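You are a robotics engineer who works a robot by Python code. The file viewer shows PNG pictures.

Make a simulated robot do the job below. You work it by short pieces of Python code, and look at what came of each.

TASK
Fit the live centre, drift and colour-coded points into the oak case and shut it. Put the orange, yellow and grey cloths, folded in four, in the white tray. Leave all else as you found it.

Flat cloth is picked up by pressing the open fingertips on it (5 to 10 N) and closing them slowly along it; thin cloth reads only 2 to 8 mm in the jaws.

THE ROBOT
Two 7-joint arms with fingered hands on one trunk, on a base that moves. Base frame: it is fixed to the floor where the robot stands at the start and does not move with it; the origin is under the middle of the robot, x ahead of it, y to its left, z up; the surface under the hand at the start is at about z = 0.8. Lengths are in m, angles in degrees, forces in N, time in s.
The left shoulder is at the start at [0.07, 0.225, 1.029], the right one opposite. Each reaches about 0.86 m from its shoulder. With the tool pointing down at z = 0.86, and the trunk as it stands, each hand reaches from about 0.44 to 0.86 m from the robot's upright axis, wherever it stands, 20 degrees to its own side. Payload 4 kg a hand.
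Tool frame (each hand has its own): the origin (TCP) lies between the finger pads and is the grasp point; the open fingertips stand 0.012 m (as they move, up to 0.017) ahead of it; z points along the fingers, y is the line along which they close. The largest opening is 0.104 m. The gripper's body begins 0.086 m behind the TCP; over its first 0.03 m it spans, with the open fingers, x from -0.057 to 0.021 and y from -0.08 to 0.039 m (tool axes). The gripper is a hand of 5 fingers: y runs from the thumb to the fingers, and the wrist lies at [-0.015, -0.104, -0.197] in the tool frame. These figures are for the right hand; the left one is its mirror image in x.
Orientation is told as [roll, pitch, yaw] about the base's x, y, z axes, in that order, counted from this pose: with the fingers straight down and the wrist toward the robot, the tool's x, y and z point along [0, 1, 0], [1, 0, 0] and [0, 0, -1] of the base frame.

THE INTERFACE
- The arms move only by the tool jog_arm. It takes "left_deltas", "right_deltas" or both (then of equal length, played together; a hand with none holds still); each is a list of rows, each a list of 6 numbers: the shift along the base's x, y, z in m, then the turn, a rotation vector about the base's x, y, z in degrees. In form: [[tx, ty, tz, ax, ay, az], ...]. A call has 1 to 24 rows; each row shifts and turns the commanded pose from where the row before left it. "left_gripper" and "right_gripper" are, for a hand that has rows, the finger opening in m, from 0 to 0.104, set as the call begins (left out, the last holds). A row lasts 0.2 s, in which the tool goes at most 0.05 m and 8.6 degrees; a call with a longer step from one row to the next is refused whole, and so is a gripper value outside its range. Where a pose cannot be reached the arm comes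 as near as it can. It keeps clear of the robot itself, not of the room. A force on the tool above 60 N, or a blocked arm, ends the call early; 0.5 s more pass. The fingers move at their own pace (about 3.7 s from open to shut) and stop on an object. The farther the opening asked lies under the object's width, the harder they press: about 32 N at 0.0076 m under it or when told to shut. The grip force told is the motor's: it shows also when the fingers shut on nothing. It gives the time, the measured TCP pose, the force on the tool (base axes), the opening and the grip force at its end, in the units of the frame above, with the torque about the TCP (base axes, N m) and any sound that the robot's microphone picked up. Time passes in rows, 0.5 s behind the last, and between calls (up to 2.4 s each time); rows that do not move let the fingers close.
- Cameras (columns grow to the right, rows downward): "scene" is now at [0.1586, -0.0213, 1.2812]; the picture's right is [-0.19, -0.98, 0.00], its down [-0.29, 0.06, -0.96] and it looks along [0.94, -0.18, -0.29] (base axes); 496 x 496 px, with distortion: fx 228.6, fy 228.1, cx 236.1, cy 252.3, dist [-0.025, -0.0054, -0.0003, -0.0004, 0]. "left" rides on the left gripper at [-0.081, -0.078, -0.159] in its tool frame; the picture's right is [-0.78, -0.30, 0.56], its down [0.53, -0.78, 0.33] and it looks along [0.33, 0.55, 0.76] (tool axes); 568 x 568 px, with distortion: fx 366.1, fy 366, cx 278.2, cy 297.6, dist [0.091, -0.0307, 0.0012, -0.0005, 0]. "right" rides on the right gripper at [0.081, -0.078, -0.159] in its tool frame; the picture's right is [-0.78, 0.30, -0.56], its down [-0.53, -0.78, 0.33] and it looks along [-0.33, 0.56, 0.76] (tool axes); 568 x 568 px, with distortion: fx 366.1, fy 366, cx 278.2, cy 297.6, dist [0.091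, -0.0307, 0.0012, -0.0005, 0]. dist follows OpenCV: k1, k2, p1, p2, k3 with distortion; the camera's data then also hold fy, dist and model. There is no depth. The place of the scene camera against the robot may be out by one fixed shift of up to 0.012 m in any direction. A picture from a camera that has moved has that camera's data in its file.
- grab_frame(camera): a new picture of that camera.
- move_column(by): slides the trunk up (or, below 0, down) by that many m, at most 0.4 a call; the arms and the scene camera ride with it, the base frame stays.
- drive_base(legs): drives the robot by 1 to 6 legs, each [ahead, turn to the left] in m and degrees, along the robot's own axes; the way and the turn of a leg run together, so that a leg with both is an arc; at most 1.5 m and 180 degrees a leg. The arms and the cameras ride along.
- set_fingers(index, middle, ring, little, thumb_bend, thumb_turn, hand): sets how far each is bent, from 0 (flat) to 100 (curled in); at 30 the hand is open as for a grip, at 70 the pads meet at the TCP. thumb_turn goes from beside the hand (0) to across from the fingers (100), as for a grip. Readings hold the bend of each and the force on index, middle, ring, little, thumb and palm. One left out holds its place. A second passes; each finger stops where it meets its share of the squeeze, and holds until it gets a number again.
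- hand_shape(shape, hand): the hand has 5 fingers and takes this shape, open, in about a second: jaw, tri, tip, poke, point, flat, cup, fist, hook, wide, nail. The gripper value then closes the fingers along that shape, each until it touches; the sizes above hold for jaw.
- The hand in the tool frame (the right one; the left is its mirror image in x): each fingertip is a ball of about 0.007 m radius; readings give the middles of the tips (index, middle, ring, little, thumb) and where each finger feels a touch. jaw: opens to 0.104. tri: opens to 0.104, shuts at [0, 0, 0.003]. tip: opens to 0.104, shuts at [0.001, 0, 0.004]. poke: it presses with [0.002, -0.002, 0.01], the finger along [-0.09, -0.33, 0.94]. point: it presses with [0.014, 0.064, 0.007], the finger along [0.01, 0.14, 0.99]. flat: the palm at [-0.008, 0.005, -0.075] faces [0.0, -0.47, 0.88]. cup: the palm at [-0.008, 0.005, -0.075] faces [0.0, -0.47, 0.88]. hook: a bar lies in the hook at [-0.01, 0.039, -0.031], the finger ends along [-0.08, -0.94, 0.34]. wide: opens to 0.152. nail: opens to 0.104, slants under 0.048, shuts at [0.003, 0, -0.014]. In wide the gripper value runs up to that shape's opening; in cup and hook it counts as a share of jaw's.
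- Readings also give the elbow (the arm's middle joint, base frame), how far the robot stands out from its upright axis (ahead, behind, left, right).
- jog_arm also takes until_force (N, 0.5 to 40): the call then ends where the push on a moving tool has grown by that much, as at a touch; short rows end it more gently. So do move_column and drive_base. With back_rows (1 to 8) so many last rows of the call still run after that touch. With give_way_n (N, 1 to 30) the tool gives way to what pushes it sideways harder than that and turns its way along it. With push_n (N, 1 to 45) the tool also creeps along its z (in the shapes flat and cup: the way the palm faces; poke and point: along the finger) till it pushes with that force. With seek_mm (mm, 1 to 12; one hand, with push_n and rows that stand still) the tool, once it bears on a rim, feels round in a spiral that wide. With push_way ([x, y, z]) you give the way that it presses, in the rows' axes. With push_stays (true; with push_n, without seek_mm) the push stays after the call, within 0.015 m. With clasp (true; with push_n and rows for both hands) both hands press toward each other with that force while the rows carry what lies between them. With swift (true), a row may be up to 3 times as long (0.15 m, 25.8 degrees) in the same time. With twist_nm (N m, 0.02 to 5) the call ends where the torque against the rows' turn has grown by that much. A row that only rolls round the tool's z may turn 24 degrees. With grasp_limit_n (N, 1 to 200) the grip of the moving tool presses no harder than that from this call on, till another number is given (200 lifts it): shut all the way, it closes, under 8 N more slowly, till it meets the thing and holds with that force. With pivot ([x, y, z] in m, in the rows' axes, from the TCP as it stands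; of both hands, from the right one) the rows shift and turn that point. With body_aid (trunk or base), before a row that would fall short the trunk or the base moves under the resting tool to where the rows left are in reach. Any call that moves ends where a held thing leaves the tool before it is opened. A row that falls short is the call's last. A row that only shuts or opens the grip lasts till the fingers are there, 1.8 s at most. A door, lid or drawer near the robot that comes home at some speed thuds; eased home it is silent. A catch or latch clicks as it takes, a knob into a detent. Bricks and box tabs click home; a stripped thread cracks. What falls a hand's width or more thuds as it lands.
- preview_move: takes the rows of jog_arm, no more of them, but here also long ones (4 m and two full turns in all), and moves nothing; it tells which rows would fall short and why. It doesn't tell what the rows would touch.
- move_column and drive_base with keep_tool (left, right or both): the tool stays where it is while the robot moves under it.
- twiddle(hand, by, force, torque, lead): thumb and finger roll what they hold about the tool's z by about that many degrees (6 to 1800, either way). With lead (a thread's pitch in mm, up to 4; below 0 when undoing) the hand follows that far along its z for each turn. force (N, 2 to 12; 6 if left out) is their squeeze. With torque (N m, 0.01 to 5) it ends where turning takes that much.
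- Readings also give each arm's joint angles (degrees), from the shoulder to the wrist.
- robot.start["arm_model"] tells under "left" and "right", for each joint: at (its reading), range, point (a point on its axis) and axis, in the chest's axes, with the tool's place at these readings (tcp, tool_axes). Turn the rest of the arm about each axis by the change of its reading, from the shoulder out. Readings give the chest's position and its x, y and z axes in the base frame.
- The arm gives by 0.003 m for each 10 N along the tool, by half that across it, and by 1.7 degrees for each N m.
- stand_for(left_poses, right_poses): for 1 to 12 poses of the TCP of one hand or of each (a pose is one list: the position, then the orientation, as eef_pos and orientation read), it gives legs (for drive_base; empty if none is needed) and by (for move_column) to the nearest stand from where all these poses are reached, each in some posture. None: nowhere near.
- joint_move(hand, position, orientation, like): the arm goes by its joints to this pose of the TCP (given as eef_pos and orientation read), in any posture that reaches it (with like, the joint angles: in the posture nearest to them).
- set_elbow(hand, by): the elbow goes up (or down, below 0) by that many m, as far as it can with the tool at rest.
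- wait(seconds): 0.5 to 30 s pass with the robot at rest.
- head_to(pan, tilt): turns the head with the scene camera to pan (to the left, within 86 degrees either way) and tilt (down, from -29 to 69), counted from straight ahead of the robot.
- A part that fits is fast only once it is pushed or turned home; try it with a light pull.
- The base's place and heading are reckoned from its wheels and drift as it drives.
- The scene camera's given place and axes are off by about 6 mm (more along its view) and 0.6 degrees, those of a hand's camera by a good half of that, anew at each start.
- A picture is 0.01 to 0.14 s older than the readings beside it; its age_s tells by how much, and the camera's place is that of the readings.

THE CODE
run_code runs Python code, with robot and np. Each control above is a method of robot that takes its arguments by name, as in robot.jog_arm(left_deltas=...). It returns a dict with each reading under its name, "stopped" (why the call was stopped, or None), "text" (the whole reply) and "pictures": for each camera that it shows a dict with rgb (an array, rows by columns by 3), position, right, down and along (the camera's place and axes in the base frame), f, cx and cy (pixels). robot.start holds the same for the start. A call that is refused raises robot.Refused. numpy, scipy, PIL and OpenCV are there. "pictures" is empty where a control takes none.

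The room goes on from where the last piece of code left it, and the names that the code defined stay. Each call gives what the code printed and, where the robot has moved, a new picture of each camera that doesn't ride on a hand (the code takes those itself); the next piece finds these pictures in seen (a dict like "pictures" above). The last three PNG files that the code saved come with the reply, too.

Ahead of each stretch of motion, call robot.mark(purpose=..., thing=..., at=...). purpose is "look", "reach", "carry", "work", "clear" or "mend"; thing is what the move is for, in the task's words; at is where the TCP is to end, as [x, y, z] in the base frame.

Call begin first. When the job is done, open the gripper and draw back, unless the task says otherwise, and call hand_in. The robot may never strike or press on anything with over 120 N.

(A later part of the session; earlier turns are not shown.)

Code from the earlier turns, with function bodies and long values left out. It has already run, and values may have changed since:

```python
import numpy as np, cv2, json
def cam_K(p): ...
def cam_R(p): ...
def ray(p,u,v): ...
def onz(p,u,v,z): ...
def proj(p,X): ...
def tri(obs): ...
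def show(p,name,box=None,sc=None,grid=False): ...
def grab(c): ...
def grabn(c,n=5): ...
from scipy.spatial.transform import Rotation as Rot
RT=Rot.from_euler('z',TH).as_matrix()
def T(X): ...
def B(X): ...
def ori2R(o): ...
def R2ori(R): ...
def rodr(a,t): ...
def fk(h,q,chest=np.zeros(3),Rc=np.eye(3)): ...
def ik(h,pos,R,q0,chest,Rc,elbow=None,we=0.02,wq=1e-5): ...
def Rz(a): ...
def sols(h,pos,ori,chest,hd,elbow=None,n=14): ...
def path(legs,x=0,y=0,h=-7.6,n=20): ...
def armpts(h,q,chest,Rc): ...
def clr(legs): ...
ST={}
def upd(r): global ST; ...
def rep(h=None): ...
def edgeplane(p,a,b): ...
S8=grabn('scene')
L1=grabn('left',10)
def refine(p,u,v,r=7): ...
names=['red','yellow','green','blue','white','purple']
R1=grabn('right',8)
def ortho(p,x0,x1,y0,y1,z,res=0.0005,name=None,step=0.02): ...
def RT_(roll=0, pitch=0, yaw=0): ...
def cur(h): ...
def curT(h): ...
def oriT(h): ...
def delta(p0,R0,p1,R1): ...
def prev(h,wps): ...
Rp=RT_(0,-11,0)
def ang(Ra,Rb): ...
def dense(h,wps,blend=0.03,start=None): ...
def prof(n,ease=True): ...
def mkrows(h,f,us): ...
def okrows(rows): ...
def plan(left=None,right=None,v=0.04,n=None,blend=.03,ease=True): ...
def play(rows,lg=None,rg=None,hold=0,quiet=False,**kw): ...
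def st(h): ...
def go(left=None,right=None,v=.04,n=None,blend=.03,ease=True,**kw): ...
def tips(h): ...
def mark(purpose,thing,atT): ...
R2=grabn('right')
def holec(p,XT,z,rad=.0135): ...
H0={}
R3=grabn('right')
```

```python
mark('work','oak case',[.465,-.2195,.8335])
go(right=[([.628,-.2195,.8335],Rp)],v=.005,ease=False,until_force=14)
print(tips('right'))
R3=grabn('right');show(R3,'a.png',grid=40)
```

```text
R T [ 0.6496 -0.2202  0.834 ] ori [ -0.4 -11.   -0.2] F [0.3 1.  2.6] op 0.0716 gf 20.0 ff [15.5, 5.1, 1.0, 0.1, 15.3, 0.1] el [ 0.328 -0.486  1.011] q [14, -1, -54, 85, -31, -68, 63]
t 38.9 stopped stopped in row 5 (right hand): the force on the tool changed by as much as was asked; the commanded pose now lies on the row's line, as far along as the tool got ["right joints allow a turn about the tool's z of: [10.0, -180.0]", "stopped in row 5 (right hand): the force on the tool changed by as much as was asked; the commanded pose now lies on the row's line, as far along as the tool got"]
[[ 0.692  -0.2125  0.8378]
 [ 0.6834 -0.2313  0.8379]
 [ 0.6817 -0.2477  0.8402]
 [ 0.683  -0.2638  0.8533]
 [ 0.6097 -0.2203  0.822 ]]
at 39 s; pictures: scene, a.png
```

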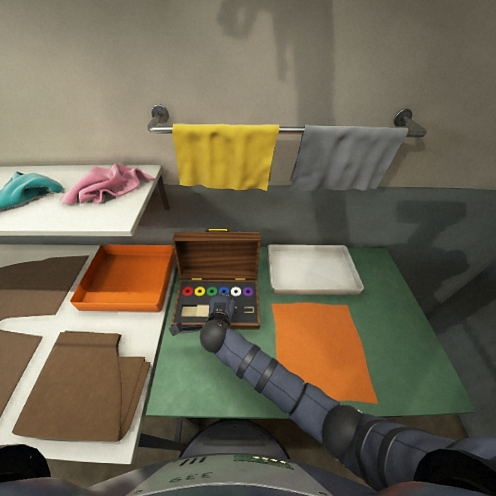

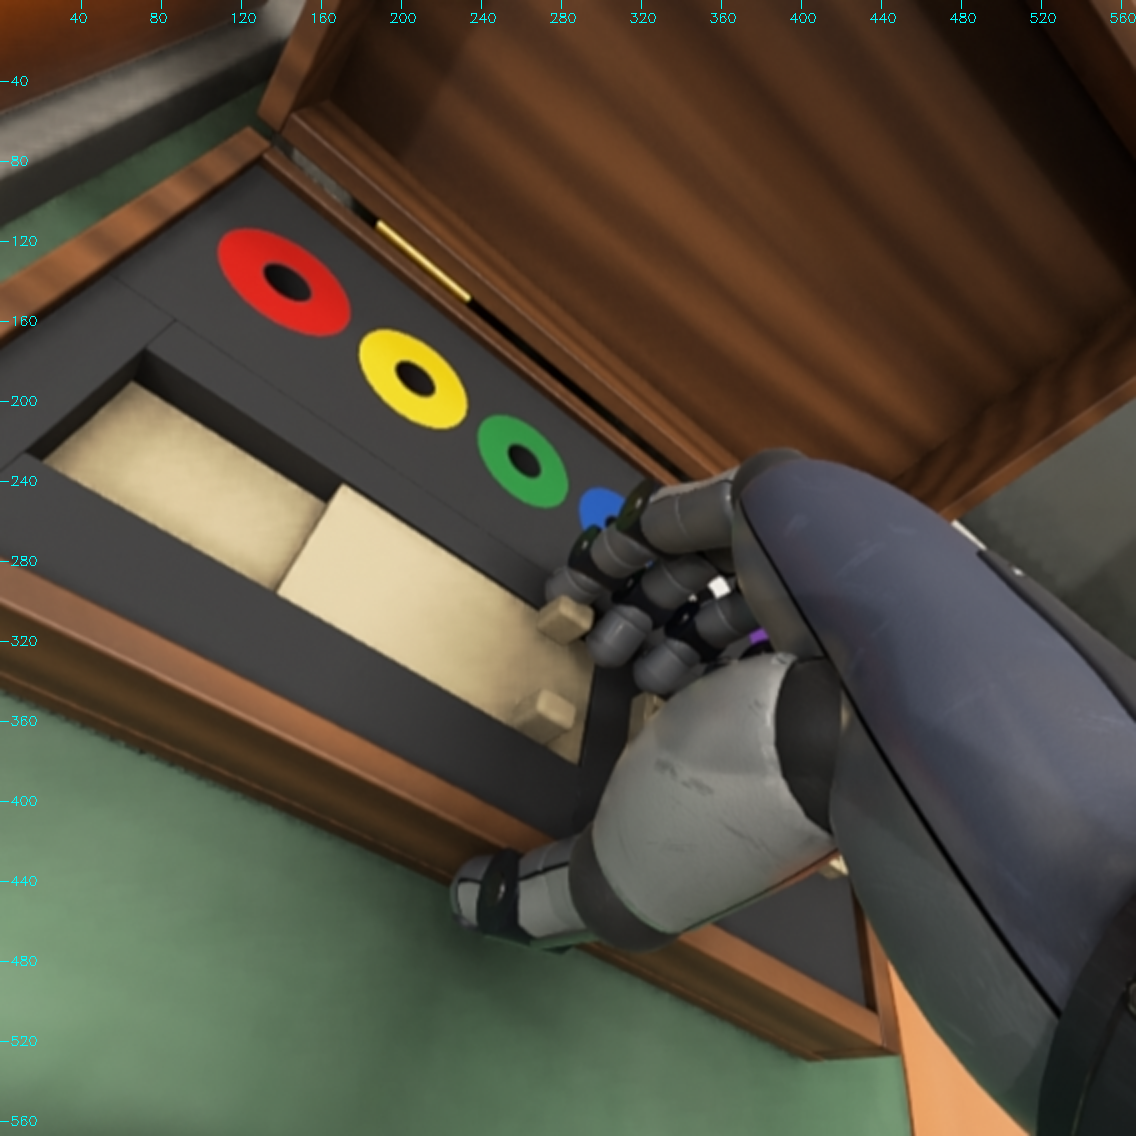

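```python
go(right=[([.58,-.2195,.8335],Rp)],v=.006,ease=False,until_force=28,grasp_limit_n=30,rg=0.05)
print(tips('right'))
R3=grabn('right');show(R3,'a.png',grid=40)
```

```text
R T [ 0.5832 -0.2198  0.8333] ori [ -0.4 -10.8   0.3] F [9.4 1.1 1.2] op 0.0576 gf 29.9 ff [25.5, 1.0, 7.8, 0.0, 18.4, 0.0] el [ 0.28  -0.499  1.001] q [5, 2, -58, 94, -37, -71, 64]
t 42.1 stopped None ["right joints allow a turn about the tool's z of: [20.0, -240.0]"]
[[ 0.6315 -0.2141  0.8399]
 [ 0.6109 -0.2304  0.8365]
 [ 0.6158 -0.2454  0.8404]
 [ 0.615  -0.2629  0.8518]
 [ 0.5491 -0.2199  0.8232]]
at 42 s; pictures: scene, a.png
```

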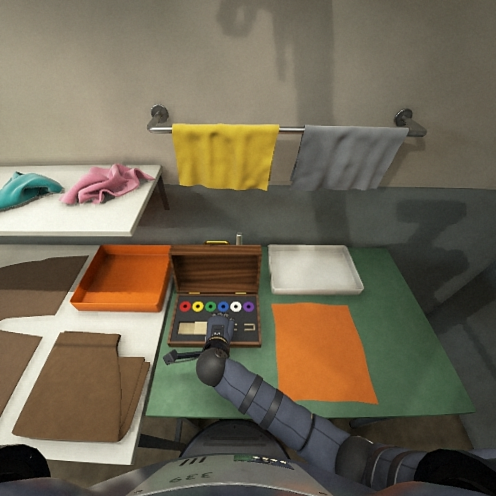

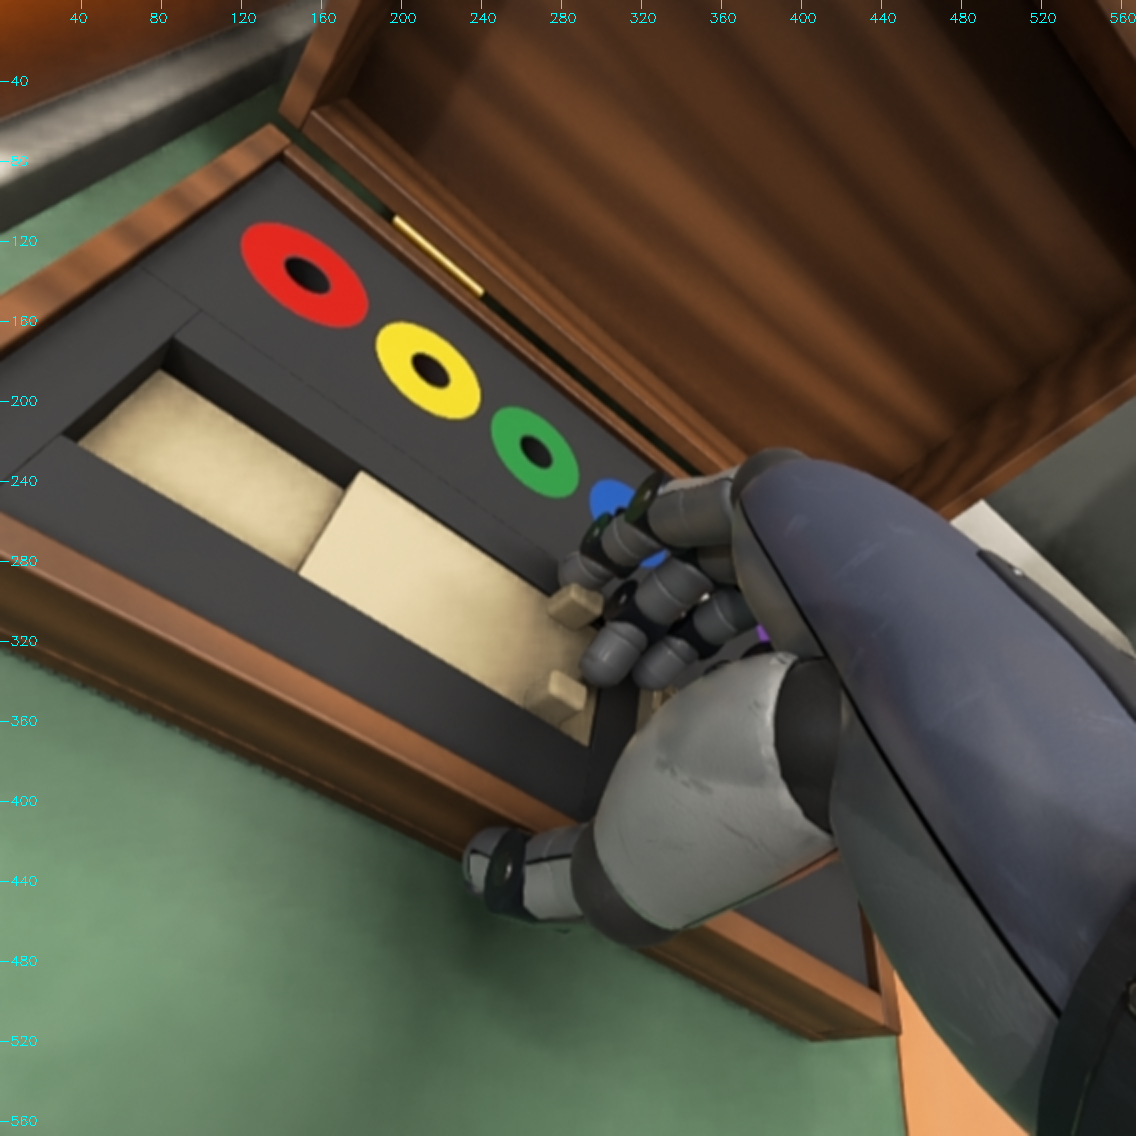

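```python
go(right=[([.455,-.2195,.8335],Rp)],v=.012)
print(tips('right'))
R3=grabn('right');show(R3,'a.png',grid=40)
S10=grabn('scene');show(S10,'b.png',(140,210,300,400),grid=10)
```

```text
R T [ 0.4555 -0.2187  0.8342] ori [  0.7 -11.2  -0.2] F [10.4 -0.2  1.4] op 0.0562 gf 24.7 ff [23.1, 0.0, 6.9, 0.1, 12.3, 0.0] el [ 0.196 -0.523  1.001] q [-9, 6, -67, 104, -51, -76, 72]
t 45.2 stopped None ["right joints allow a turn about the tool's z of: [30.0, -230.0]"]
[[ 0.5069 -0.2135  0.8427]
 [ 0.4851 -0.2295  0.8367]
 [ 0.4889 -0.246   0.841 ]
 [ 0.487  -0.2623  0.8521]
 [ 0.4245 -0.2185  0.8239]]
at 45 s; pictures: scene, a.png, b.png
```

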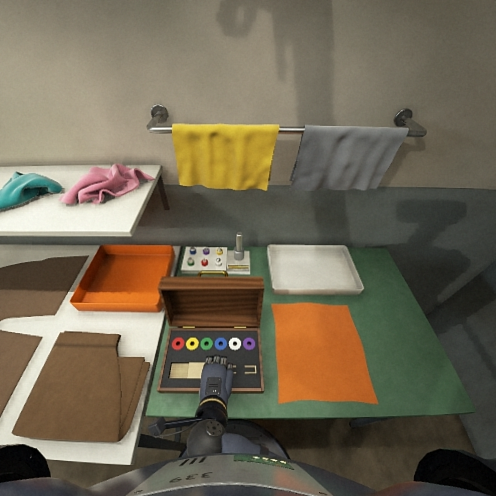

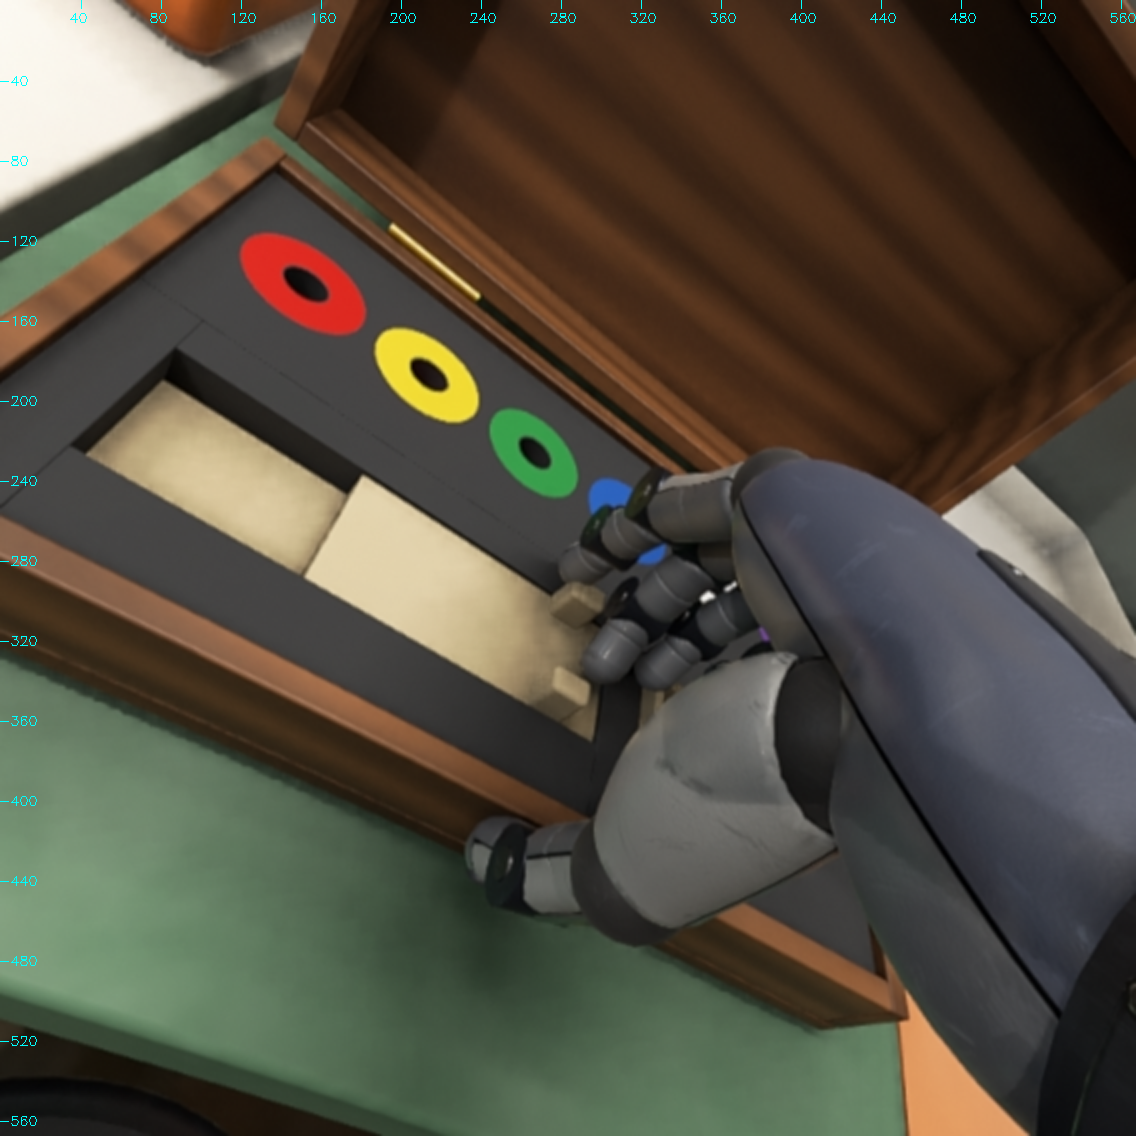

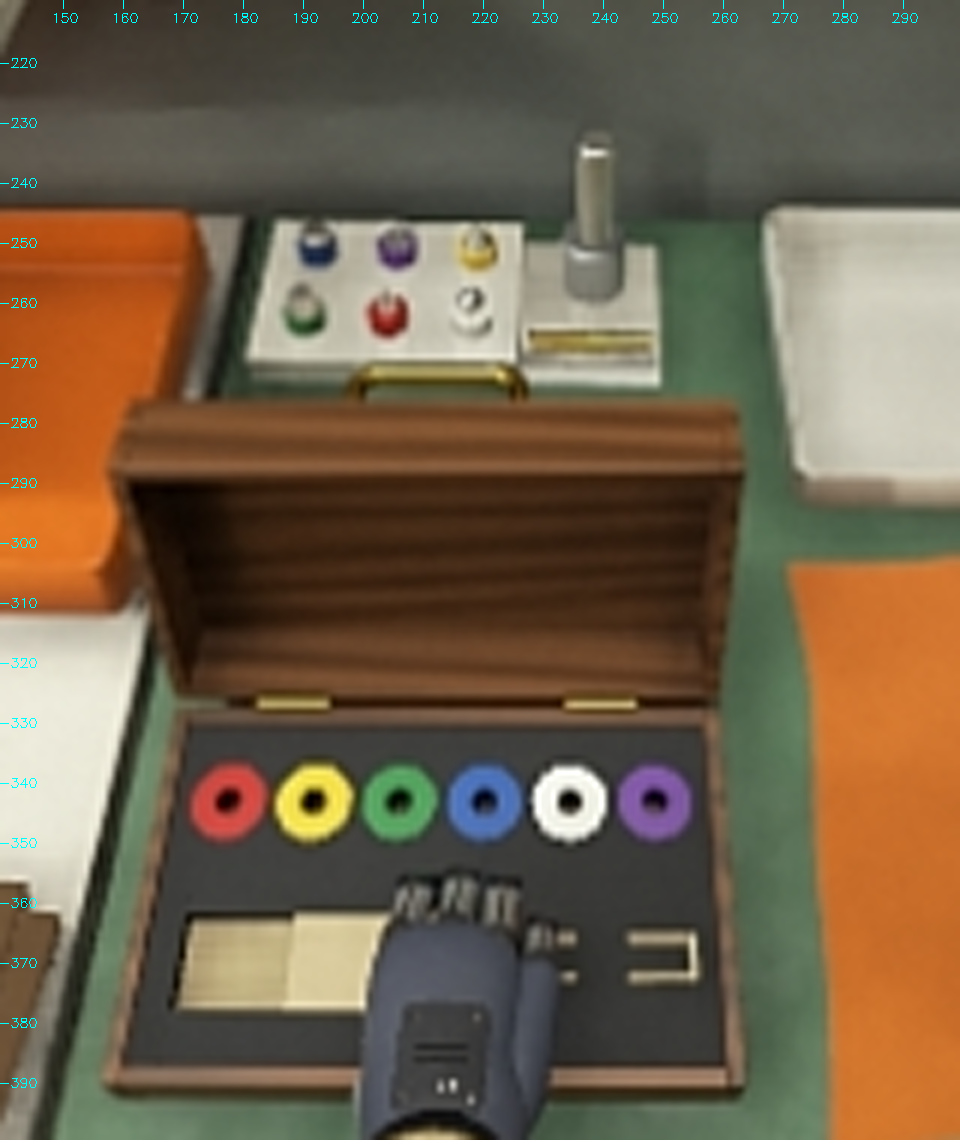

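```python
mark('clear','oak case',[.66,-.53,1.0])
go(right=[([.459,-.2195,.8345],Rp)],n=1,hold=4,rg=0.098,grasp_limit_n=200)
print(tips('right'))
go(right=[([.459,-.2195,.93],Rp),([.50,-.44,1.0],RT_(0,0,15)),([.66,-.53,1.0],RT_(0,0,45))],v=.045,blend=.05)
R4=grabn('right');show(R4,'a.png',grid=40)
S11=grabn('scene',10)
show(S8,'b.png',(100,240,400,360),grid=20)
```

```text
R T [ 0.4535 -0.2185  0.8337] ori [  0.1 -11.2  -0.1] F [-0.7  2.2  0.4] op 0.0958 gf 0.0 ff [0.1, 0.0, 0.1, 0.0, 0.0, 0.1] el [ 0.197 -0.522  1.001] q [-9, 6, -67, 103, -51, -77, 71]
t 46.7 stopped None ["right joints allow a turn about the tool's z of: [30.0, -230.0]"]
[[ 0.511  -0.2125  0.8433]
 [ 0.5115 -0.2305  0.8417]
 [ 0.5079 -0.2459  0.8449]
 [ 0.5011 -0.262   0.8597]
 [ 0.398  -0.2179  0.8213]]
R T [ 0.4651 -0.256   0.9389] ori [-0.  -9.   2.7] F [-1.1  2.1  0.2] op 0.0954 gf 0.1 ff [0.0, 0.0, 0.0, 0.1, 0.0, 0.0] el [ 0.209 -0.538  1.001] q [-7, 8, -64, 126, -42, -90, 52]
t 48.2 stopped None ["right hand out of reach, approached as far as the arm can: row 4 (row 4: the arm would meet the robot's body; short by 0.006 m and 0.0 degrees)", "right joints allow a turn about the tool's z of: [0.0, -310.0]"]
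at 48 s; pictures: scene, a.png, b.png
```

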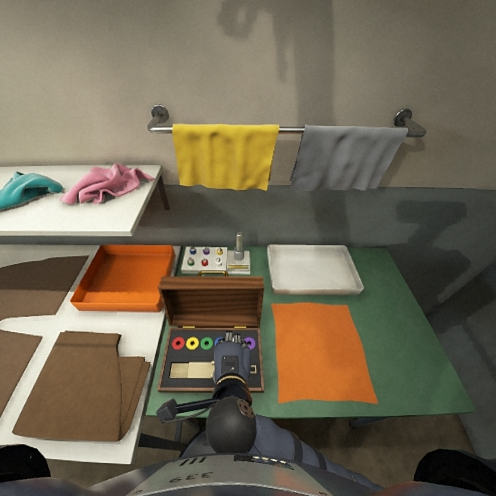

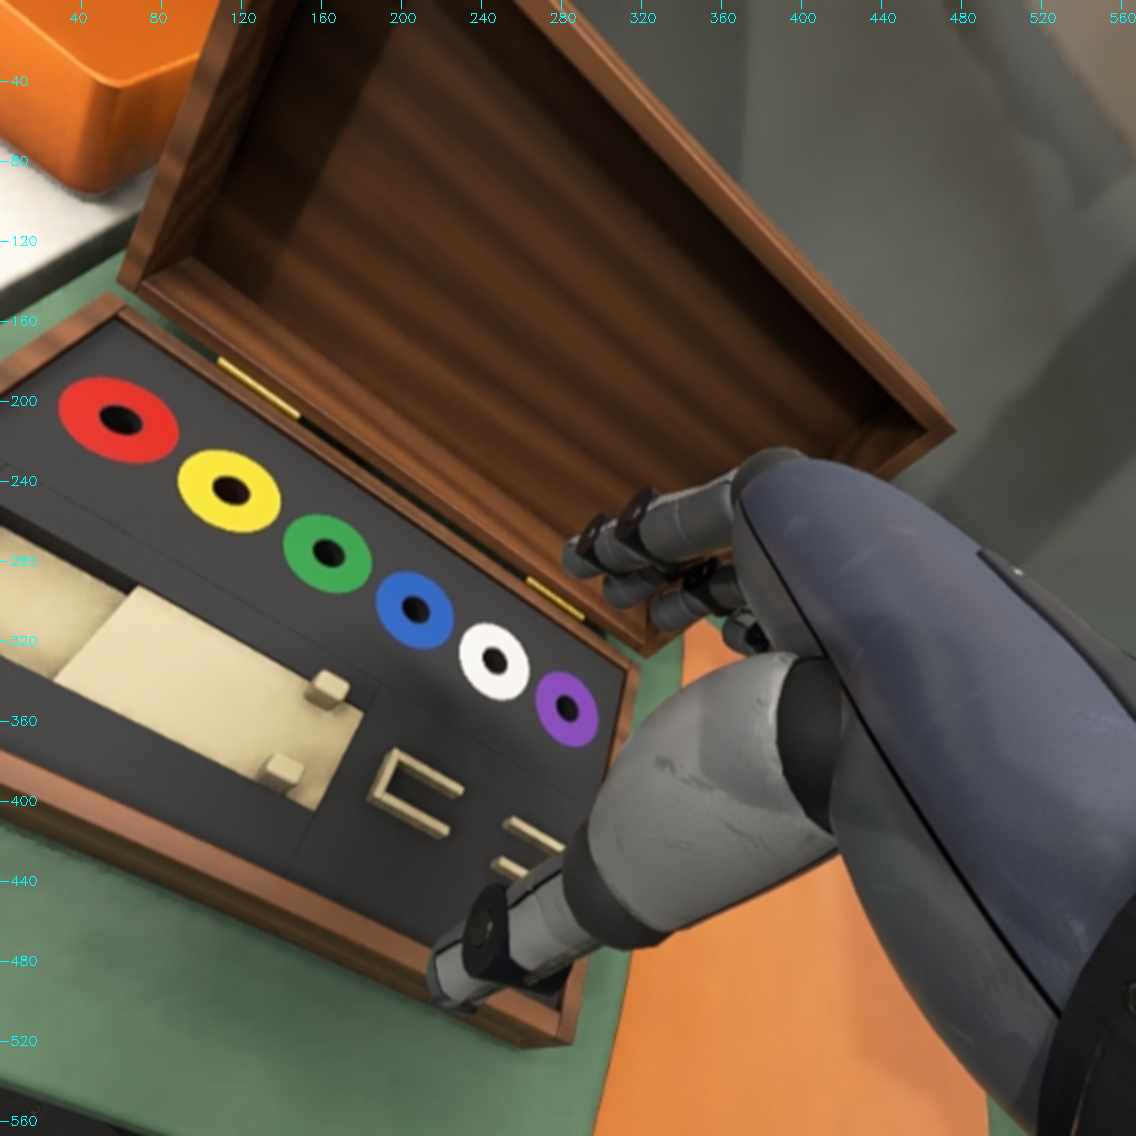

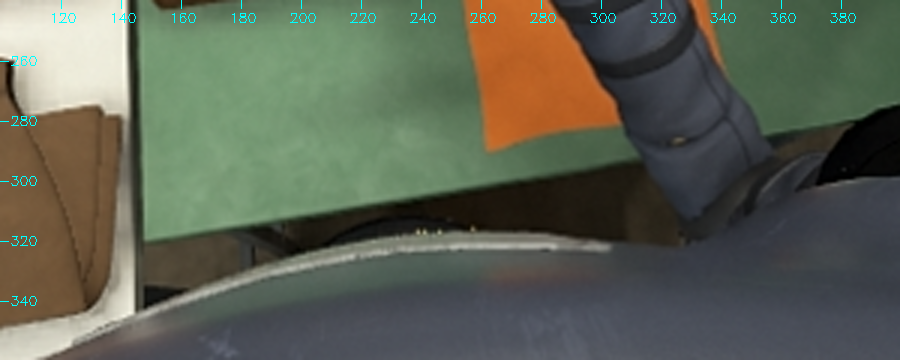

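```python
show(S11,'a.png',(175,225,260,280),sc=14,grid=5)
for n,a,b in[('blue',(192.3,249.5),(433,352)),('purple',(205.5,250),(454,341)),('yellow',(218.7,250),(478,330))]:
    print(n,*[T(x) if i==0 else x for i,x in enumerate(tri([(S11,*a),(L1,*b)]))])
print('centre top',T(tri([(S11,238.6,233),(L1,508.7,299.5)])[0]))
print('front',[T(onz(S11,*uv,.84)) for uv in[(190.3,261),(204,261.5),(218,261)]],'drift',T(onz(S11,227.5,266.3,.815)),T(onz(S11,248,266.7,.815)))
for i,n in enumerate(names):
    a,da=holec(R4,[.555,-.103-.0427*i],.831);print(n,a,round(da,4))
print('lid',T(tri([(R4,478,215),(S11,263,288)])[0]))
# obstacles (table frame): boxes lo,hi
OB=dict(lidtop=([.625,-.352,.97],[.685,-.065,1.013]),lidlow=([.60,-.352,.83],[.665,-.065,.97]),handle=([.68,-.255,.97],[.72,-.165,.99]),
 shelf=([.672,-.04,1.145],[1.01,.8,1.178]),bracket=([.85,-.01,1.04],[1.01,.03,1.15]),rail=([.885,-.76,1.30],[1.01,-.05,1.335]),
 cloths=([.87,-.71,1.16],[.93,-.11,1.33]),wall=([1.003,-1,0],[1.2,1,3]),post=([.15,-.70,0],[.205,-.655,3]),fence=([-1,-.70,0],[.15,-.68,3]),
 bin=([.66,-.035,.8],[.92,.3,.885]),table=([.378,-.93,.77],[1.0,-.045,.801]))
def spheres(h,q,chest,Rc):
    p,R,P,_=fk(h,q,chest,Rc);pts=[];lab=[]
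    for a,b,r0,r1,l in[(P[1],P[3],.065,.06,'upper'),(P[3],P[5],.052,.04,'fore')]:
        for t in np.linspace(0,1,10):pts.append((*(a+(b-a)*t),r0+(r1-r0)*t));lab.append(l)
    sx=1 if h=='right' else -1
    for v,r,l in[((-.015,-.07,-.15),.036,'hand'),((-.017,-.035,-.11),.04,'hand'),((-.017,0,-.085),.04,'hand'),((.081,-.082,-.165),.028,'cam'),((.04,-.08,-.16),.012,'cam')]:
        pts.append((*(p+R@(np.array(v)*[sx,1,1])),r));lab.append(l)
    return np.array(pts),lab
def clear(h,q,chest,Rc,k=2,skip=()):
    S,lab=spheres(h,q,chest,Rc);out=[]
    for n,(lo,hi) in OB.items():
        if n in skip: continue
        d=np.linalg.norm(np.maximum(0,np.maximum(np.array(lo)-S[:,:3],S[:,:3]-np.array(hi))),axis=1)-S[:,3]
        i=d.argmin();out.append((round(float(d[i]),3),n,lab[i]))
    return sorted(out)[:k]
def swivel_elbow(h,pos,R,chest,Rc,sw):
    sg=1 if h=='left' else -1
    S=chest+Rc@np.array([.0698,sg*.225,0]);W=pos+R@np.array([sg*.015,-.104,-.197]);d=np.linalg.norm(W-S);u=(W-S)/d
    a=(.3306**2-.3107**2+d*d)/(2*d);r=np.sqrt(max(.3306**2-a*a,0))
    dn=np.array([0,0,-1.]);dn=dn-u*(dn@u);dn/=np.linalg.norm(dn);out=sg*np.cross(u,dn)
    out*=1 if (Rc.T@out)[1]*sg>0 else -1
    return S+a*u+r*(np.cos(np.radians(sw))*dn+np.sin(np.radians(sw))*out),d
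def test(h,pos,ori,base,sws=(0,30,60)):
    chest=np.array([base[0],base[1],base[3]]);Rc=Rz(base[2]);R=ori2R(ori);pos=np.array(pos)
    for sw in sws:
        E,d=swivel_elbow(h,pos,R,chest,Rc,sw)
        q,e,P=ik(h,pos,R,[40,10,-20-sw*.7,70,10,-60,10],chest,Rc,elbow=E,we=.1)
        print('  sw',sw,'d %.3f err %.3f'%(d,e),np.round(q).astype(int),clear(h,q,chest,Rc))
for base in[(.165,-.286,-10,1.30),(.165,-.286,-20,1.36),(.19,-.295,-15,1.38)]:
    print(base)
    for pos,ori in[([.93,-.095,.85],[0,0,25]),([.875,-.095,.85],[0,0,25]),([.93,-.205,.85],[0,0,0]),([.865,-.29,.815],[0,0,0])]:
        print(pos,ori);test('left',pos,ori,base)
```

```text
blue [ 0.9228 -0.0936  0.8512] [0.0029, 0.0029]
purple [ 0.9254 -0.1465  0.8463] [0.0023, 0.0023]
yellow [ 0.922  -0.2016  0.8514] [0.0008, 0.0008]
centre top [ 0.9222 -0.2795  0.9451]
front [array([ 0.8728, -0.0942,  0.84  ]), array([ 0.8711, -0.1479,  0.84  ]), array([ 0.8745, -0.2021,  0.84  ])] drift [ 0.8685 -0.2387  0.815 ] [ 0.8676 -0.3197  0.815 ]
red [ 0.5545 -0.1035  0.831 ] 0.0133
yellow [ 0.5556 -0.1465  0.831 ] 0.0133
green [ 0.5566 -0.1895  0.831 ] 0.0132
blue [ 0.5576 -0.2324  0.831 ] 0.0131
white [ 0.5588 -0.2753  0.831 ] 0.0132
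purple [ 0.5598 -0.3182  0.831 ] 0.0132
lid [ 0.6402 -0.3486  1.0105]
(0.165, -0.286, -10, 1.3)
[0.93, -0.095, 0.85] [0, 0, 25]
  sw 0 d 0.613 err 0.000 [ 46   4   3  41 -21 -56  37] [(0.006, 'lidtop', 'fore'), (0.027, 'bin', 'hand')]
  sw 30 d 0.613 err 0.000 [ 47  14 -25  41   0 -58  50] [(0.011, 'lidtop', 'fore'), (0.027, 'bin', 'hand')]
  sw 60 d 0.613 err 0.000 [ 54  21 -55  41  21 -56  63] [(0.008, 'shelf', 'fore'), (0.027, 'bin', 'hand')]
[0.875, -0.095, 0.85] [0, 0, 25]
  sw 0 d 0.564 err 0.000 [ 32   2   4  64 -20 -65  34] [(-0.018, 'lidtop', 'fore'), (0.022, 'lidlow', 'fore')]
  sw 30 d 0.564 err 0.000 [ 35  17 -23  64  -2 -68  51] [(-0.01, 'lidtop', 'fore'), (0.027, 'bin', 'hand')]
  sw 60 d 0.564 err 0.000 [ 45  30 -53  64  17 -66  69] [(0.008, 'lidtop', 'fore'), (0.027, 'bin', 'hand')]
[0.93, -0.205, 0.85] [0, 0, 0]
  sw 0 d 0.619 err 0.000 [ 48  -1  -1  38  -9 -49  15] [(0.009, 'lidtop', 'fore'), (0.028, 'handle', 'fore')]
  sw 30 d 0.619 err 0.000 [ 50   8 -30  38  11 -49  28] [(0.015, 'lidtop', 'fore'), (0.033, 'handle', 'fore')]
  sw 60 d 0.619 err 0.000 [ 57  14 -59  38  30 -46  41] [(0.029, 'lidtop', 'fore'), (0.032, 'shelf', 'fore')]
[0.865, -0.29, 0.815] [0, 0, 0]
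  sw 0 d 0.601 err 0.000 [ 37  -7 -10  48 -17 -53  28] [(-0.032, 'lidtop', 'fore'), (-0.012, 'handle', 'fore')]
  sw 30 d 0.601 err 0.000 [ 42   3 -37  48   1 -54  44] [(-0.027, 'lidtop', 'fore'), (-0.011, 'handle', 'fore')]
  sw 60 d 0.601 err 0.000 [ 51  11 -66  48  19 -52  59] [(-0.015, 'lidtop', 'fore'), (-0.006, 'handle', 'fore')]
(0.165, -0.286, -20, 1.36)
[0.93, -0.095, 0.85] [0, 0, 25]
  sw 0 d 0.609 err 0.000 [ 37  10  13  44 -21 -50  37] [(0.018, 'lidtop', 'fore'), (0.027, 'bin', 'hand')]
  sw 30 d 0.609 err 0.000 [ 37  21 -15  44  -3 -53  52] [(0.024, 'lidtop', 'fore'), (0.026, 'shelf', 'fore')]
  sw 60 d 0.609 err 0.000 [ 43  30 -45  44  16 -51  66] [(-0.008, 'shelf', 'fore'), (0.027, 'bin', 'hand')]
[0.875, -0.095, 0.85] [0, 0, 25]
  sw 0 d 0.563 err 0.000 [ 24   7  15  65 -20 -58  34] [(-0.002, 'lidtop', 'fore'), (0.027, 'bin', 'hand')]
  sw 30 d 0.563 err 0.000 [ 23  22 -10  65  -4 -61  53] [(0.003, 'lidtop', 'fore'), (0.027, 'bin', 'hand')]
  sw 60 d 0.563 err 0.000 [ 31  36 -40  65  12 -60  72] [(0.019, 'lidtop', 'fore'), (0.019, 'shelf', 'fore')]
[0.93, -0.205, 0.85] [0, 0, 0]
  sw 0 d 0.612 err 0.000 [ 39   6   8  42  -9 -45  14] [(0.02, 'lidtop', 'fore'), (0.033, 'wall', 'hand')]
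  sw 30 d 0.612 err 0.000 [ 40  16 -21  42   8 -45  30] [(0.026, 'lidtop', 'fore'), (0.033, 'wall', 'hand')]
  sw 60 d 0.612 err 0.000 [ 46  25 -51  42  25 -42  45] [(0.021, 'shelf', 'fore'), (0.033, 'wall', 'hand')]
[0.865, -0.29, 0.815] [0, 0, 0]
  sw 0 d 0.598 err 0.000 [ 30  -1  -1  50 -18 -46  30] [(-0.022, 'lidtop', 'fore'), (-0.009, 'handle', 'fore')]
  sw 30 d 0.598 err 0.000 [ 34  11 -29  50  -2 -49  47] [(-0.016, 'lidtop', 'fore'), (-0.007, 'handle', 'fore')]
  sw 60 d 0.598 err 0.000 [ 42  20 -59  50  13 -47  64] [(-0.004, 'lidtop', 'fore'), (-0.002, 'handle', 'fore')]
(0.19, -0.295, -15, 1.38)
[0.93, -0.095, 0.85] [0, 0, 25]
  sw 0 d 0.613 err 0.000 [ 36   7   9  42 -23 -47  39] [(0.026, 'lidtop', 'fore'), (0.027, 'bin', 'hand')]
  sw 30 d 0.613 err 0.000 [ 37  17 -19  42  -4 -50  53] [(0.019, 'shelf', 'fore'), (0.027, 'bin', 'hand')]
  sw 60 d 0.613 err 0.000 [ 43  26 -50  42  14 -49  68] [(-0.013, 'shelf', 'fore'), (0.027, 'bin', 'hand')]
[0.875, -0.095, 0.85] [0, 0, 25]
  sw 0 d 0.568 err 0.000 [ 23   5  10  63 -21 -55  36] [(0.003, 'lidtop', 'fore'), (0.027, 'bin', 'hand')]
  sw 30 d 0.568 err 0.000 [ 24  20 -16  63  -6 -59  55] [(0.009, 'lidtop', 'fore'), (0.027, 'bin', 'hand')]
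  sw 60 d 0.568 err 0.000 [ 33  32 -46  63  10 -58  73] [(0.012, 'shelf', 'fore'), (0.022, 'lidtop', 'fore')]
[0.93, -0.205, 0.85] [0, 0, 0]
  sw 0 d 0.617 err 0.000 [ 38   3   3  39  -9 -41  16] [(0.028, 'lidtop', 'fore'), (0.033, 'wall', 'hand')]
  sw 30 d 0.617 err 0.000 [ 40  12 -25  39   7 -42  31] [(0.033, 'lidtop', 'fore'), (0.033, 'wall', 'hand')]
  sw 60 d 0.617 err 0.000 [ 46  20 -55  39  23 -39  46] [(0.02, 'shelf', 'fore'), (0.033, 'wall', 'hand')]
[0.865, -0.29, 0.815] [0, 0, 0]
  sw 0 d 0.605 err 0.000 [ 30  -3  -6  46 -19 -43  32] [(-0.018, 'lidtop', 'fore'), (-0.006, 'handle', 'fore')]
  sw 30 d 0.605 err 0.000 [ 34   7 -34  46  -4 -45  49] [(-0.012, 'lidtop', 'fore'), (-0.005, 'handle', 'fore')]
  sw 60 d 0.605 err 0.000 [ 42  15 -63  46  12 -45  66] [(-0.002, 'lidtop', 'fore'), (-0.0, 'handle', 'fore')]
at 48 s; pictures: a.png
```

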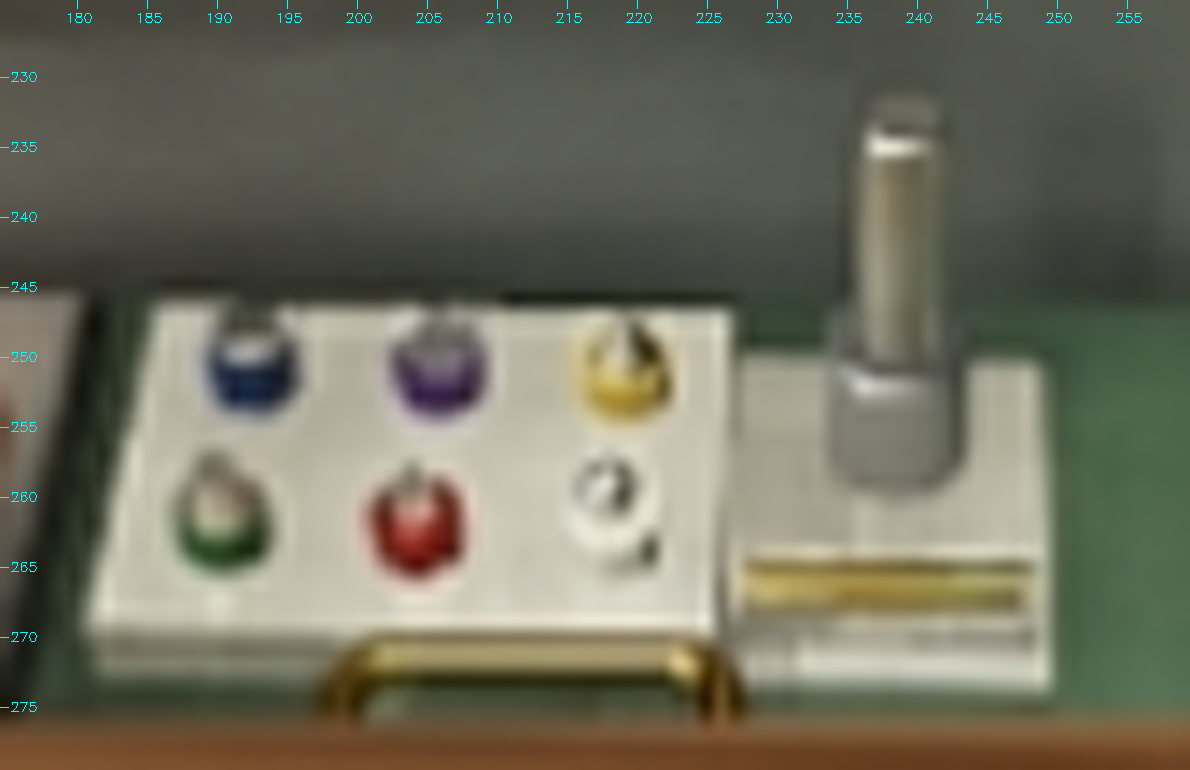

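```python
OB['lidtop']=([.63,-.352,.97],[.685,-.065,1.008])
OB['wtray']=([.74,-.735,.8],[.975,-.39,.848])
def side(psi,al):
    psi,al=np.radians([psi,al]);z=np.array([np.sin(al)*np.cos(psi),np.sin(al)*np.sin(psi),-np.cos(al)]);x=np.array([np.cos(al)*np.cos(psi),np.cos(al)*np.sin(psi),np.sin(al)])
    return np.array([x,np.cross(z,x),z]).T
def Ry(a): return Rot.from_euler('y',a,degrees=True).as_matrix()
def Rx(a): return Rot.from_euler('x',a,degrees=True).as_matrix()
def testR(h,pos,R,base,sws=(0,30,60),q0=None):
    chest=np.array([base[0],base[1],base[3]]);Rc=Rz(base[2]);pos=np.array(pos)
    for sw in sws:
        E,d=swivel_elbow(h,pos,R,chest,Rc,sw)
        q,e,P=ik(h,pos,R,q0 or [40,10,-20-sw*.7,70,10,-60,10],chest,Rc,elbow=E,we=.1)
        print('  sw',sw,'d %.3f err %.3f'%(d,e),np.round(q).astype(int),np.round(P[3],2),clear(h,q,chest,Rc,k=3))
base=(.165,-.286,.9,1.25)
print('pick');testR('right',[.922,-.28,.875],side(70,68),base)
Rfin=Ry(-6)@side(-90,-22)
print(Rfin)
print('place');testR('right',[.48,-.16,.84],Rfin,base,q0=[20,10,-40,100,0,-90,-130])
print('mid');testR('right',[.56,-.46,.93],side(0,20),base,q0=[20,10,-40,100,0,-90,-60])
for o in([0,0,0],[0,8,20],[0,0,30]):
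    print('drift',o);testR('right',[.868,-.285,.817],ori2R(o),base)
print('driftplace');testR('right',[.483,-.293,.84],ori2R([0,0,0]),base)
```

```text
pick
  sw 0 d 0.616 err 0.000 [ 40  -6  -7  40  69 -22   3] [ 0.46 -0.47  1.01] [(0.012, 'wtray', 'hand'), (0.041, 'lidtop', 'fore'), (0.042, 'lidlow', 'fore')]
  sw 30 d 0.616 err 0.000 [ 43   3 -35  40  90 -12   9] [ 0.48 -0.51  1.02] [(0.012, 'wtray', 'hand'), (0.05, 'lidtop', 'fore'), (0.05, 'table', 'hand')]
  sw 60 d 0.616 err 0.000 [ 49   9 -60  40 148  -3 -25] [ 0.49 -0.54  1.04] [(0.013, 'wtray', 'hand'), (0.05, 'table', 'hand'), (0.056, 'lidtop', 'fore')]
[[ 0.0392 -0.9945  0.0969]
 [-0.9272 -0.      0.3746]
 [-0.3726 -0.1045 -0.9221]]
place
  sw 0 d 0.485 err 0.000 [  18  -12  -41   89   44 -115 -128] [ 0.35 -0.43  0.95] [(0.023, 'lidlow', 'cam'), (0.033, 'lidtop', 'fore'), (0.084, 'post', 'upper')]
  sw 30 d 0.485 err 0.000 [  32    0  -59   89   65 -100 -117] [ 0.42 -0.49  0.98] [(0.023, 'lidlow', 'cam'), (0.032, 'lidtop', 'fore'), (0.084, 'post', 'upper')]
  sw 60 d 0.485 err 0.000 [  51    6  -82   89   86  -79 -111] [ 0.5  -0.52  1.04] [(0.023, 'lidlow', 'cam'), (0.032, 'lidtop', 'fore'), (0.084, 'post', 'upper')]
mid
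  sw 0 d 0.318 err 0.004 [  81   30 -111  128   59 -115 -160] [ 0.53 -0.65  1.2 ] [(0.081, 'post', 'upper'), (0.089, 'lidtop', 'cam'), (0.091, 'lidlow', 'hand')]
  sw 30 d 0.318 err 0.004 [  81   30 -111  128   59 -115 -161] [ 0.53 -0.65  1.2 ] [(0.081, 'post', 'upper'), (0.09, 'lidtop', 'cam'), (0.092, 'lidlow', 'hand')]
  sw 60 d 0.318 err 0.003 [  81   30 -111  128   60 -115 -160] [ 0.53 -0.65  1.2 ] [(0.081, 'post', 'upper'), (0.091, 'lidtop', 'cam'), (0.092, 'lidlow', 'hand')]
drift [0, 0, 0]
  sw 0 d 0.613 err 0.000 [ 45 -15 -15  41 -16 -55  27] [ 0.48 -0.42  1.04] [(-0.029, 'lidtop', 'fore'), (0.009, 'lidlow', 'fore'), (0.024, 'handle', 'fore')]
  sw 30 d 0.613 err 0.000 [ 50  -6 -42  41   5 -56  40] [ 0.5  -0.46  1.05] [(-0.025, 'lidtop', 'fore'), (0.014, 'lidlow', 'fore'), (0.027, 'handle', 'fore')]
  sw 60 d 0.613 err 0.000 [ 59   0 -69  41  25 -53  53] [ 0.52 -0.48  1.08] [(-0.013, 'lidtop', 'fore'), (0.027, 'handle', 'fore'), (0.027, 'lidlow', 'fore')]
drift [0, 8, 20]
  sw 0 d 0.634 err 0.000 [ 56 -14 -10  25   1 -53  -2] [ 0.51 -0.42  1.09] [(0.001, 'lidtop', 'fore'), (0.038, 'handle', 'cam'), (0.041, 'lidlow', 'fore')]
  sw 30 d 0.634 err 0.000 [ 59  -9 -38  25  25 -52   6] [ 0.52 -0.44  1.1 ] [(0.005, 'lidtop', 'fore'), (0.038, 'handle', 'cam'), (0.046, 'lidlow', 'fore')]
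  sw 60 d 0.634 err 0.000 [ 64  -5 -66  25  50 -48  12] [ 0.53 -0.46  1.11] [(0.013, 'lidtop', 'fore'), (0.038, 'handle', 'cam'), (0.055, 'lidlow', 'fore')]
drift [0, 0, 30]
  sw 0 d 0.617 err 0.000 [ 48 -11 -10  39  11 -52 -17] [ 0.49 -0.44  1.05] [(-0.012, 'lidtop', 'fore'), (0.009, 'handle', 'cam'), (0.021, 'lidlow', 'fore')]
  sw 30 d 0.617 err 0.000 [ 52  -3 -38  39  31 -48  -5] [ 0.51 -0.48  1.06] [(0.002, 'lidtop', 'fore'), (0.009, 'handle', 'cam'), (0.032, 'lidlow', 'fore')]
  sw 60 d 0.617 err 0.000 [ 59   3 -66  39  51 -42   6] [ 0.53 -0.51  1.09] [(0.009, 'handle', 'cam'), (0.016, 'lidtop', 'fore'), (0.047, 'lidlow', 'fore')]
driftplace
  sw 0 d 0.325 err 0.000 [ -6   9 -54 126 -30 -92  48] [ 0.21 -0.54  0.92] [(0.05, 'post', 'upper'), (0.077, 'lidlow', 'hand'), (0.084, 'table', 'hand')]
  sw 30 d 0.325 err 0.000 [  18   20  -75  126  -14 -102   73] [ 0.34 -0.6   0.95] [(0.067, 'post', 'upper'), (0.077, 'lidlow', 'hand'), (0.084, 'table', 'hand')]
  sw 60 d 0.325 err 0.000 [  45   21 -100  126    5 -105  102] [ 0.46 -0.61  1.03] [(0.077, 'lidlow', 'hand'), (0.082, 'post', 'upper'), (0.084, 'table', 'hand')]
at 48 s; pictures: none, as the robot has not moved
```

```python
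def chestT():
    return T(ST['chest position']),RT.T@np.array(ST['chest axes']).T
def simclear(h,rows,skip=(),extra=None):
    ch,Rc=chestT();p,R=cur(h);q=np.array(ST[h+'_joint angles']);best={};ft=np.array(ST[h+'_fingertips'])
    for i,rw in enumerate(rows):
        p=p+np.array(rw[:3]);R=Rot.from_rotvec(rw[3:],degrees=True).as_matrix()@R
        q,e,P=ik(h,T(p),RT.T@R,q,ch,Rc,wq=2e-5)
        S,lab=spheres(h,q,ch,Rc)
        F=np.vstack([np.c_[ft,np.full(5,.008)],np.c_[ft*[1,0,1]+np.c_[np.zeros(5),np.where(ft[:,1]>0,np.maximum(ft[:,1]+.005,.033),np.minimum(ft[:,1]-.005,-.035)),np.full(5,-.04)],np.full(5,.011)]])
        lab=lab+['finger']*10
        if extra is not None: F=np.vstack([F,extra]);lab=lab+['held']*len(extra)
        S=np.vstack([S,np.c_[T(F[:,:3]@R.T+p),F[:,3]]])
        for n,(lo,hi) in OB.items():
            if n in skip: continue
            d=np.linalg.norm(np.maximum(0,np.maximum(np.array(lo)-S[:,:3],S[:,:3]-np.array(hi))),axis=1)-S[:,3];j=d.argmin()
            if n not in best or d[j]<best[n][0]: best[n]=(round(float(d[j]),3),n,lab[j],i)
    return sorted(best.values())[:4],np.round(q).astype(int).tolist(),np.round(P[3],2).tolist()
def pv(rows):
    n=len(next(iter(rows.values())))
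    if n>24:   # thin out for the preview
        def merge(x):
            o=[]
            for i in range(0,len(x),2):
                c=x[i:i+2];Rm=np.eye(3)
                for rw in c:Rm=Rot.from_rotvec(rw[3:],degrees=True).as_matrix()@Rm
                o.append([*map(float,np.sum(np.array(c)[:,:3],0)),*map(float,Rot.from_matrix(Rm).as_rotvec(degrees=True))])
            return o
        return pv({h:merge(x) for h,x in rows.items()})
    t=robot.preview_move(**{h+'_deltas':x for h,x in rows.items()})['text']
    return '\n'.join(l for l in t.split('\n') if 'fingertips at' not in l)
def chk(left=None,right=None,v=.04,n=None,blend=.03,ease=True,skip=(),extra=None):
    rows=plan(left,right,v,n,blend,ease);t=pv(rows);print(len(next(iter(rows.values()))),'rows:',t)
    m=9
    for h in rows:
        c=simclear(h,rows[h],skip,extra);print('  ',h,*c);m=min(m,c[0][0][0])
    return rows,('every row is in reach' in t),m
def sgo(left=None,right=None,v=.04,n=None,blend=.03,ease=True,skip=(),extra=None,minc=.008,**kw):
    rows,ok,m=chk(left,right,v,n,blend,ease,skip,extra)
    if not ok or m<minc: raise RuntimeError('not played')
    return play(rows,**kw)
mark('reach','live centre',[.922,-.28,.875])
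sgo(right=[([.515,-.33,.94],RT_(0,0,0)),([.53,-.45,.96],RT@side(80,12)),([.74,-.50,1.02],RT@side(70,50))],v=.045,blend=.04)
```

```text
12 rows: every row is in reach
   right [(-0.06, 'post', 'upper', 5), (-0.01, 'fence', 'upper', 5), (0.016, 'lidlow', 'finger', 2), (0.045, 'lidtop', 'finger', 2)] [7, 28, -2, 107, 46, -53, 46] [0.29, -0.66, 1.04]
Traceback (most recent call last):
  File "code31", line 43, in <module>
    sgo(right=[([.515,-.33,.94],RT_(0,0,0)),([.53,-.45,.96],RT@side(80,12)),([.74,-.50,1.02],RT@side(70,50))],v=.045,blend=.04)
    ~~~^^^^^^^^^^^^^^^^^^^^^^^^^^^^^^^^^^^^^^^^^^^^^^^^^^^^^^^^^^^^^^^^^^^^^^^^^^^^^^^^^^^^^^^^^^^^^^^^^^^^^^^^^^^^^^^^^^^^^^^^
  File "code31", line 40, in sgo
    if not ok or m<minc: raise RuntimeError('not played')
                         ^^^^^^^^^^^^^^^^^^^^^^^^^^^^^^^^
RuntimeError: not played
at 48 s; pictures: scene
```

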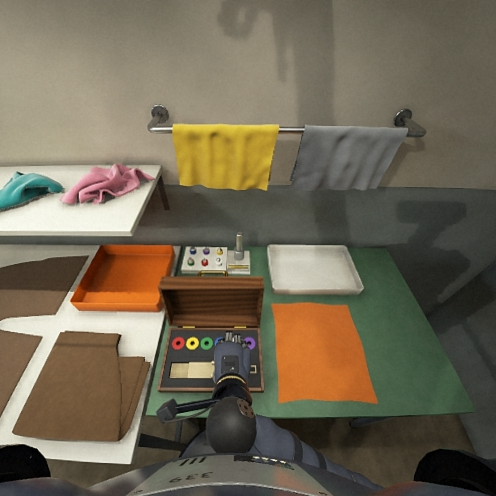

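```python
for w in([([.515,-.31,.96],RT_(0,0,-5)),([.55,-.39,1.0],RT_(0,0,-20)),([.68,-.43,1.04],RT_(0,0,-20)),([.82,-.44,1.04],RT@side(70,45))],
         [([.51,-.28,.97],RT_(0,0,0)),([.55,-.32,1.05],RT_(0,0,-10)),([.70,-.36,1.06],RT_(0,0,-15)),([.84,-.42,1.04],RT@side(70,45))],
         [([.515,-.33,.92],RT_(0,0,-5)),([.54,-.42,.93],RT_(0,5,-25)),([.68,-.46,.98],RT_(0,0,-25)),([.82,-.44,1.04],RT@side(70,45))]):
    chk(right=w,v=.045,blend=.04)
```

```text
15 rows: every row is in reach
   right [(0.012, 'lidlow', 'finger', 2), (0.03, 'lidtop', 'finger', 3), (0.061, 'post', 'upper', 0), (0.064, 'cloths', 'hand', 14)] [24, 2, 6, 95, 25, -69, 32] [0.39, -0.52, 1.04]
15 rows: every row is in reach
   right [(0.026, 'lidlow', 'finger', 2), (0.026, 'lidtop', 'finger', 3), (0.05, 'cloths', 'hand', 14), (0.069, 'post', 'upper', 0)] [28, -4, 9, 90, 20, -69, 28] [0.41, -0.48, 1.05]
16 rows: every row is in reach
   right [(0.012, 'lidlow', 'finger', 2), (0.03, 'post', 'upper', 4), (0.041, 'lidtop', 'finger', 3), (0.064, 'cloths', 'hand', 15)] [24, 9, -1, 95, 28, -66, 39] [0.39, -0.55, 1.04]
at 48 s; pictures: scene
```

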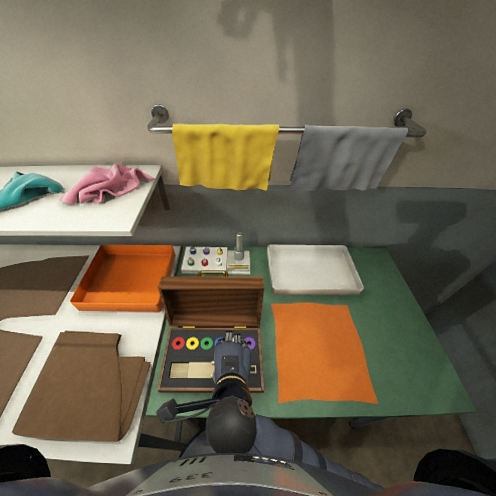

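```python
sgo(right=[([.51,-.30,.965],RT_(0,0,-5)),([.55,-.38,1.02],RT_(0,0,-18)),([.68,-.42,1.045],RT_(0,0,-20)),([.84,-.43,1.03],RT@side(70,55))],v=.045,blend=.04,rg=0.06)
R5=grabn('right')
upd(robot.move_column(by=-0.08))
r=upd(robot.hand_shape(shape='tri',hand='right'));st('right');print(np.array(ST['right_fingertips']),ST['right_bend'])
R6=grabn('right');show(R5,'a.png',grid=40);show(R6,'b.png',grid=40)
```

```text
16 rows: every row is in reach
   right [(0.014, 'lidlow', 'finger', 2), (0.028, 'lidtop', 'finger', 3), (0.064, 'post', 'upper', 0), (0.071, 'cloths', 'hand', 14)] [24, 0, 10, 88, 33, -61, 27] [0.39, -0.51, 1.04]
R T [ 0.8408 -0.4302  1.0302] ori [ 54.8  -0.1 -19.9] F [-3.7  1.6  2.6] op 0.059 gf 0.1 ff [0.0, 0.0, 0.1, 0.0, 0.0, 0.1] el [ 0.388 -0.579  1.042] q [24, 13, -5, 88, 40, -52, 41]
t 51.7 stopped None ["right joints allow a turn about the tool's z of: [130.0, -100.0]"]
R T [ 0.8402 -0.43    0.9496] ori [ 54.7  -0.1 -20. ] F [-2.8  0.8  1.8] op 0.103 gf 0.0 ff [0.0, 0.0, 0.0, 0.0, 0.0, 0.0] el [ 0.387 -0.579  0.962] q [24, 13, -6, 88, 40, -52, 41]
[[ 0.0091  0.0573  0.0035]
 [-0.0088  0.0585  0.0035]
 [-0.0248 -0.0077 -0.0499]
 [-0.0365 -0.0092 -0.0567]
 [ 0.0004 -0.0586  0.0021]] [31.0, 30.0, 92.0, 93.0, 30.0, 97.0]
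at 54 s; pictures: scene, a.png, b.png
```

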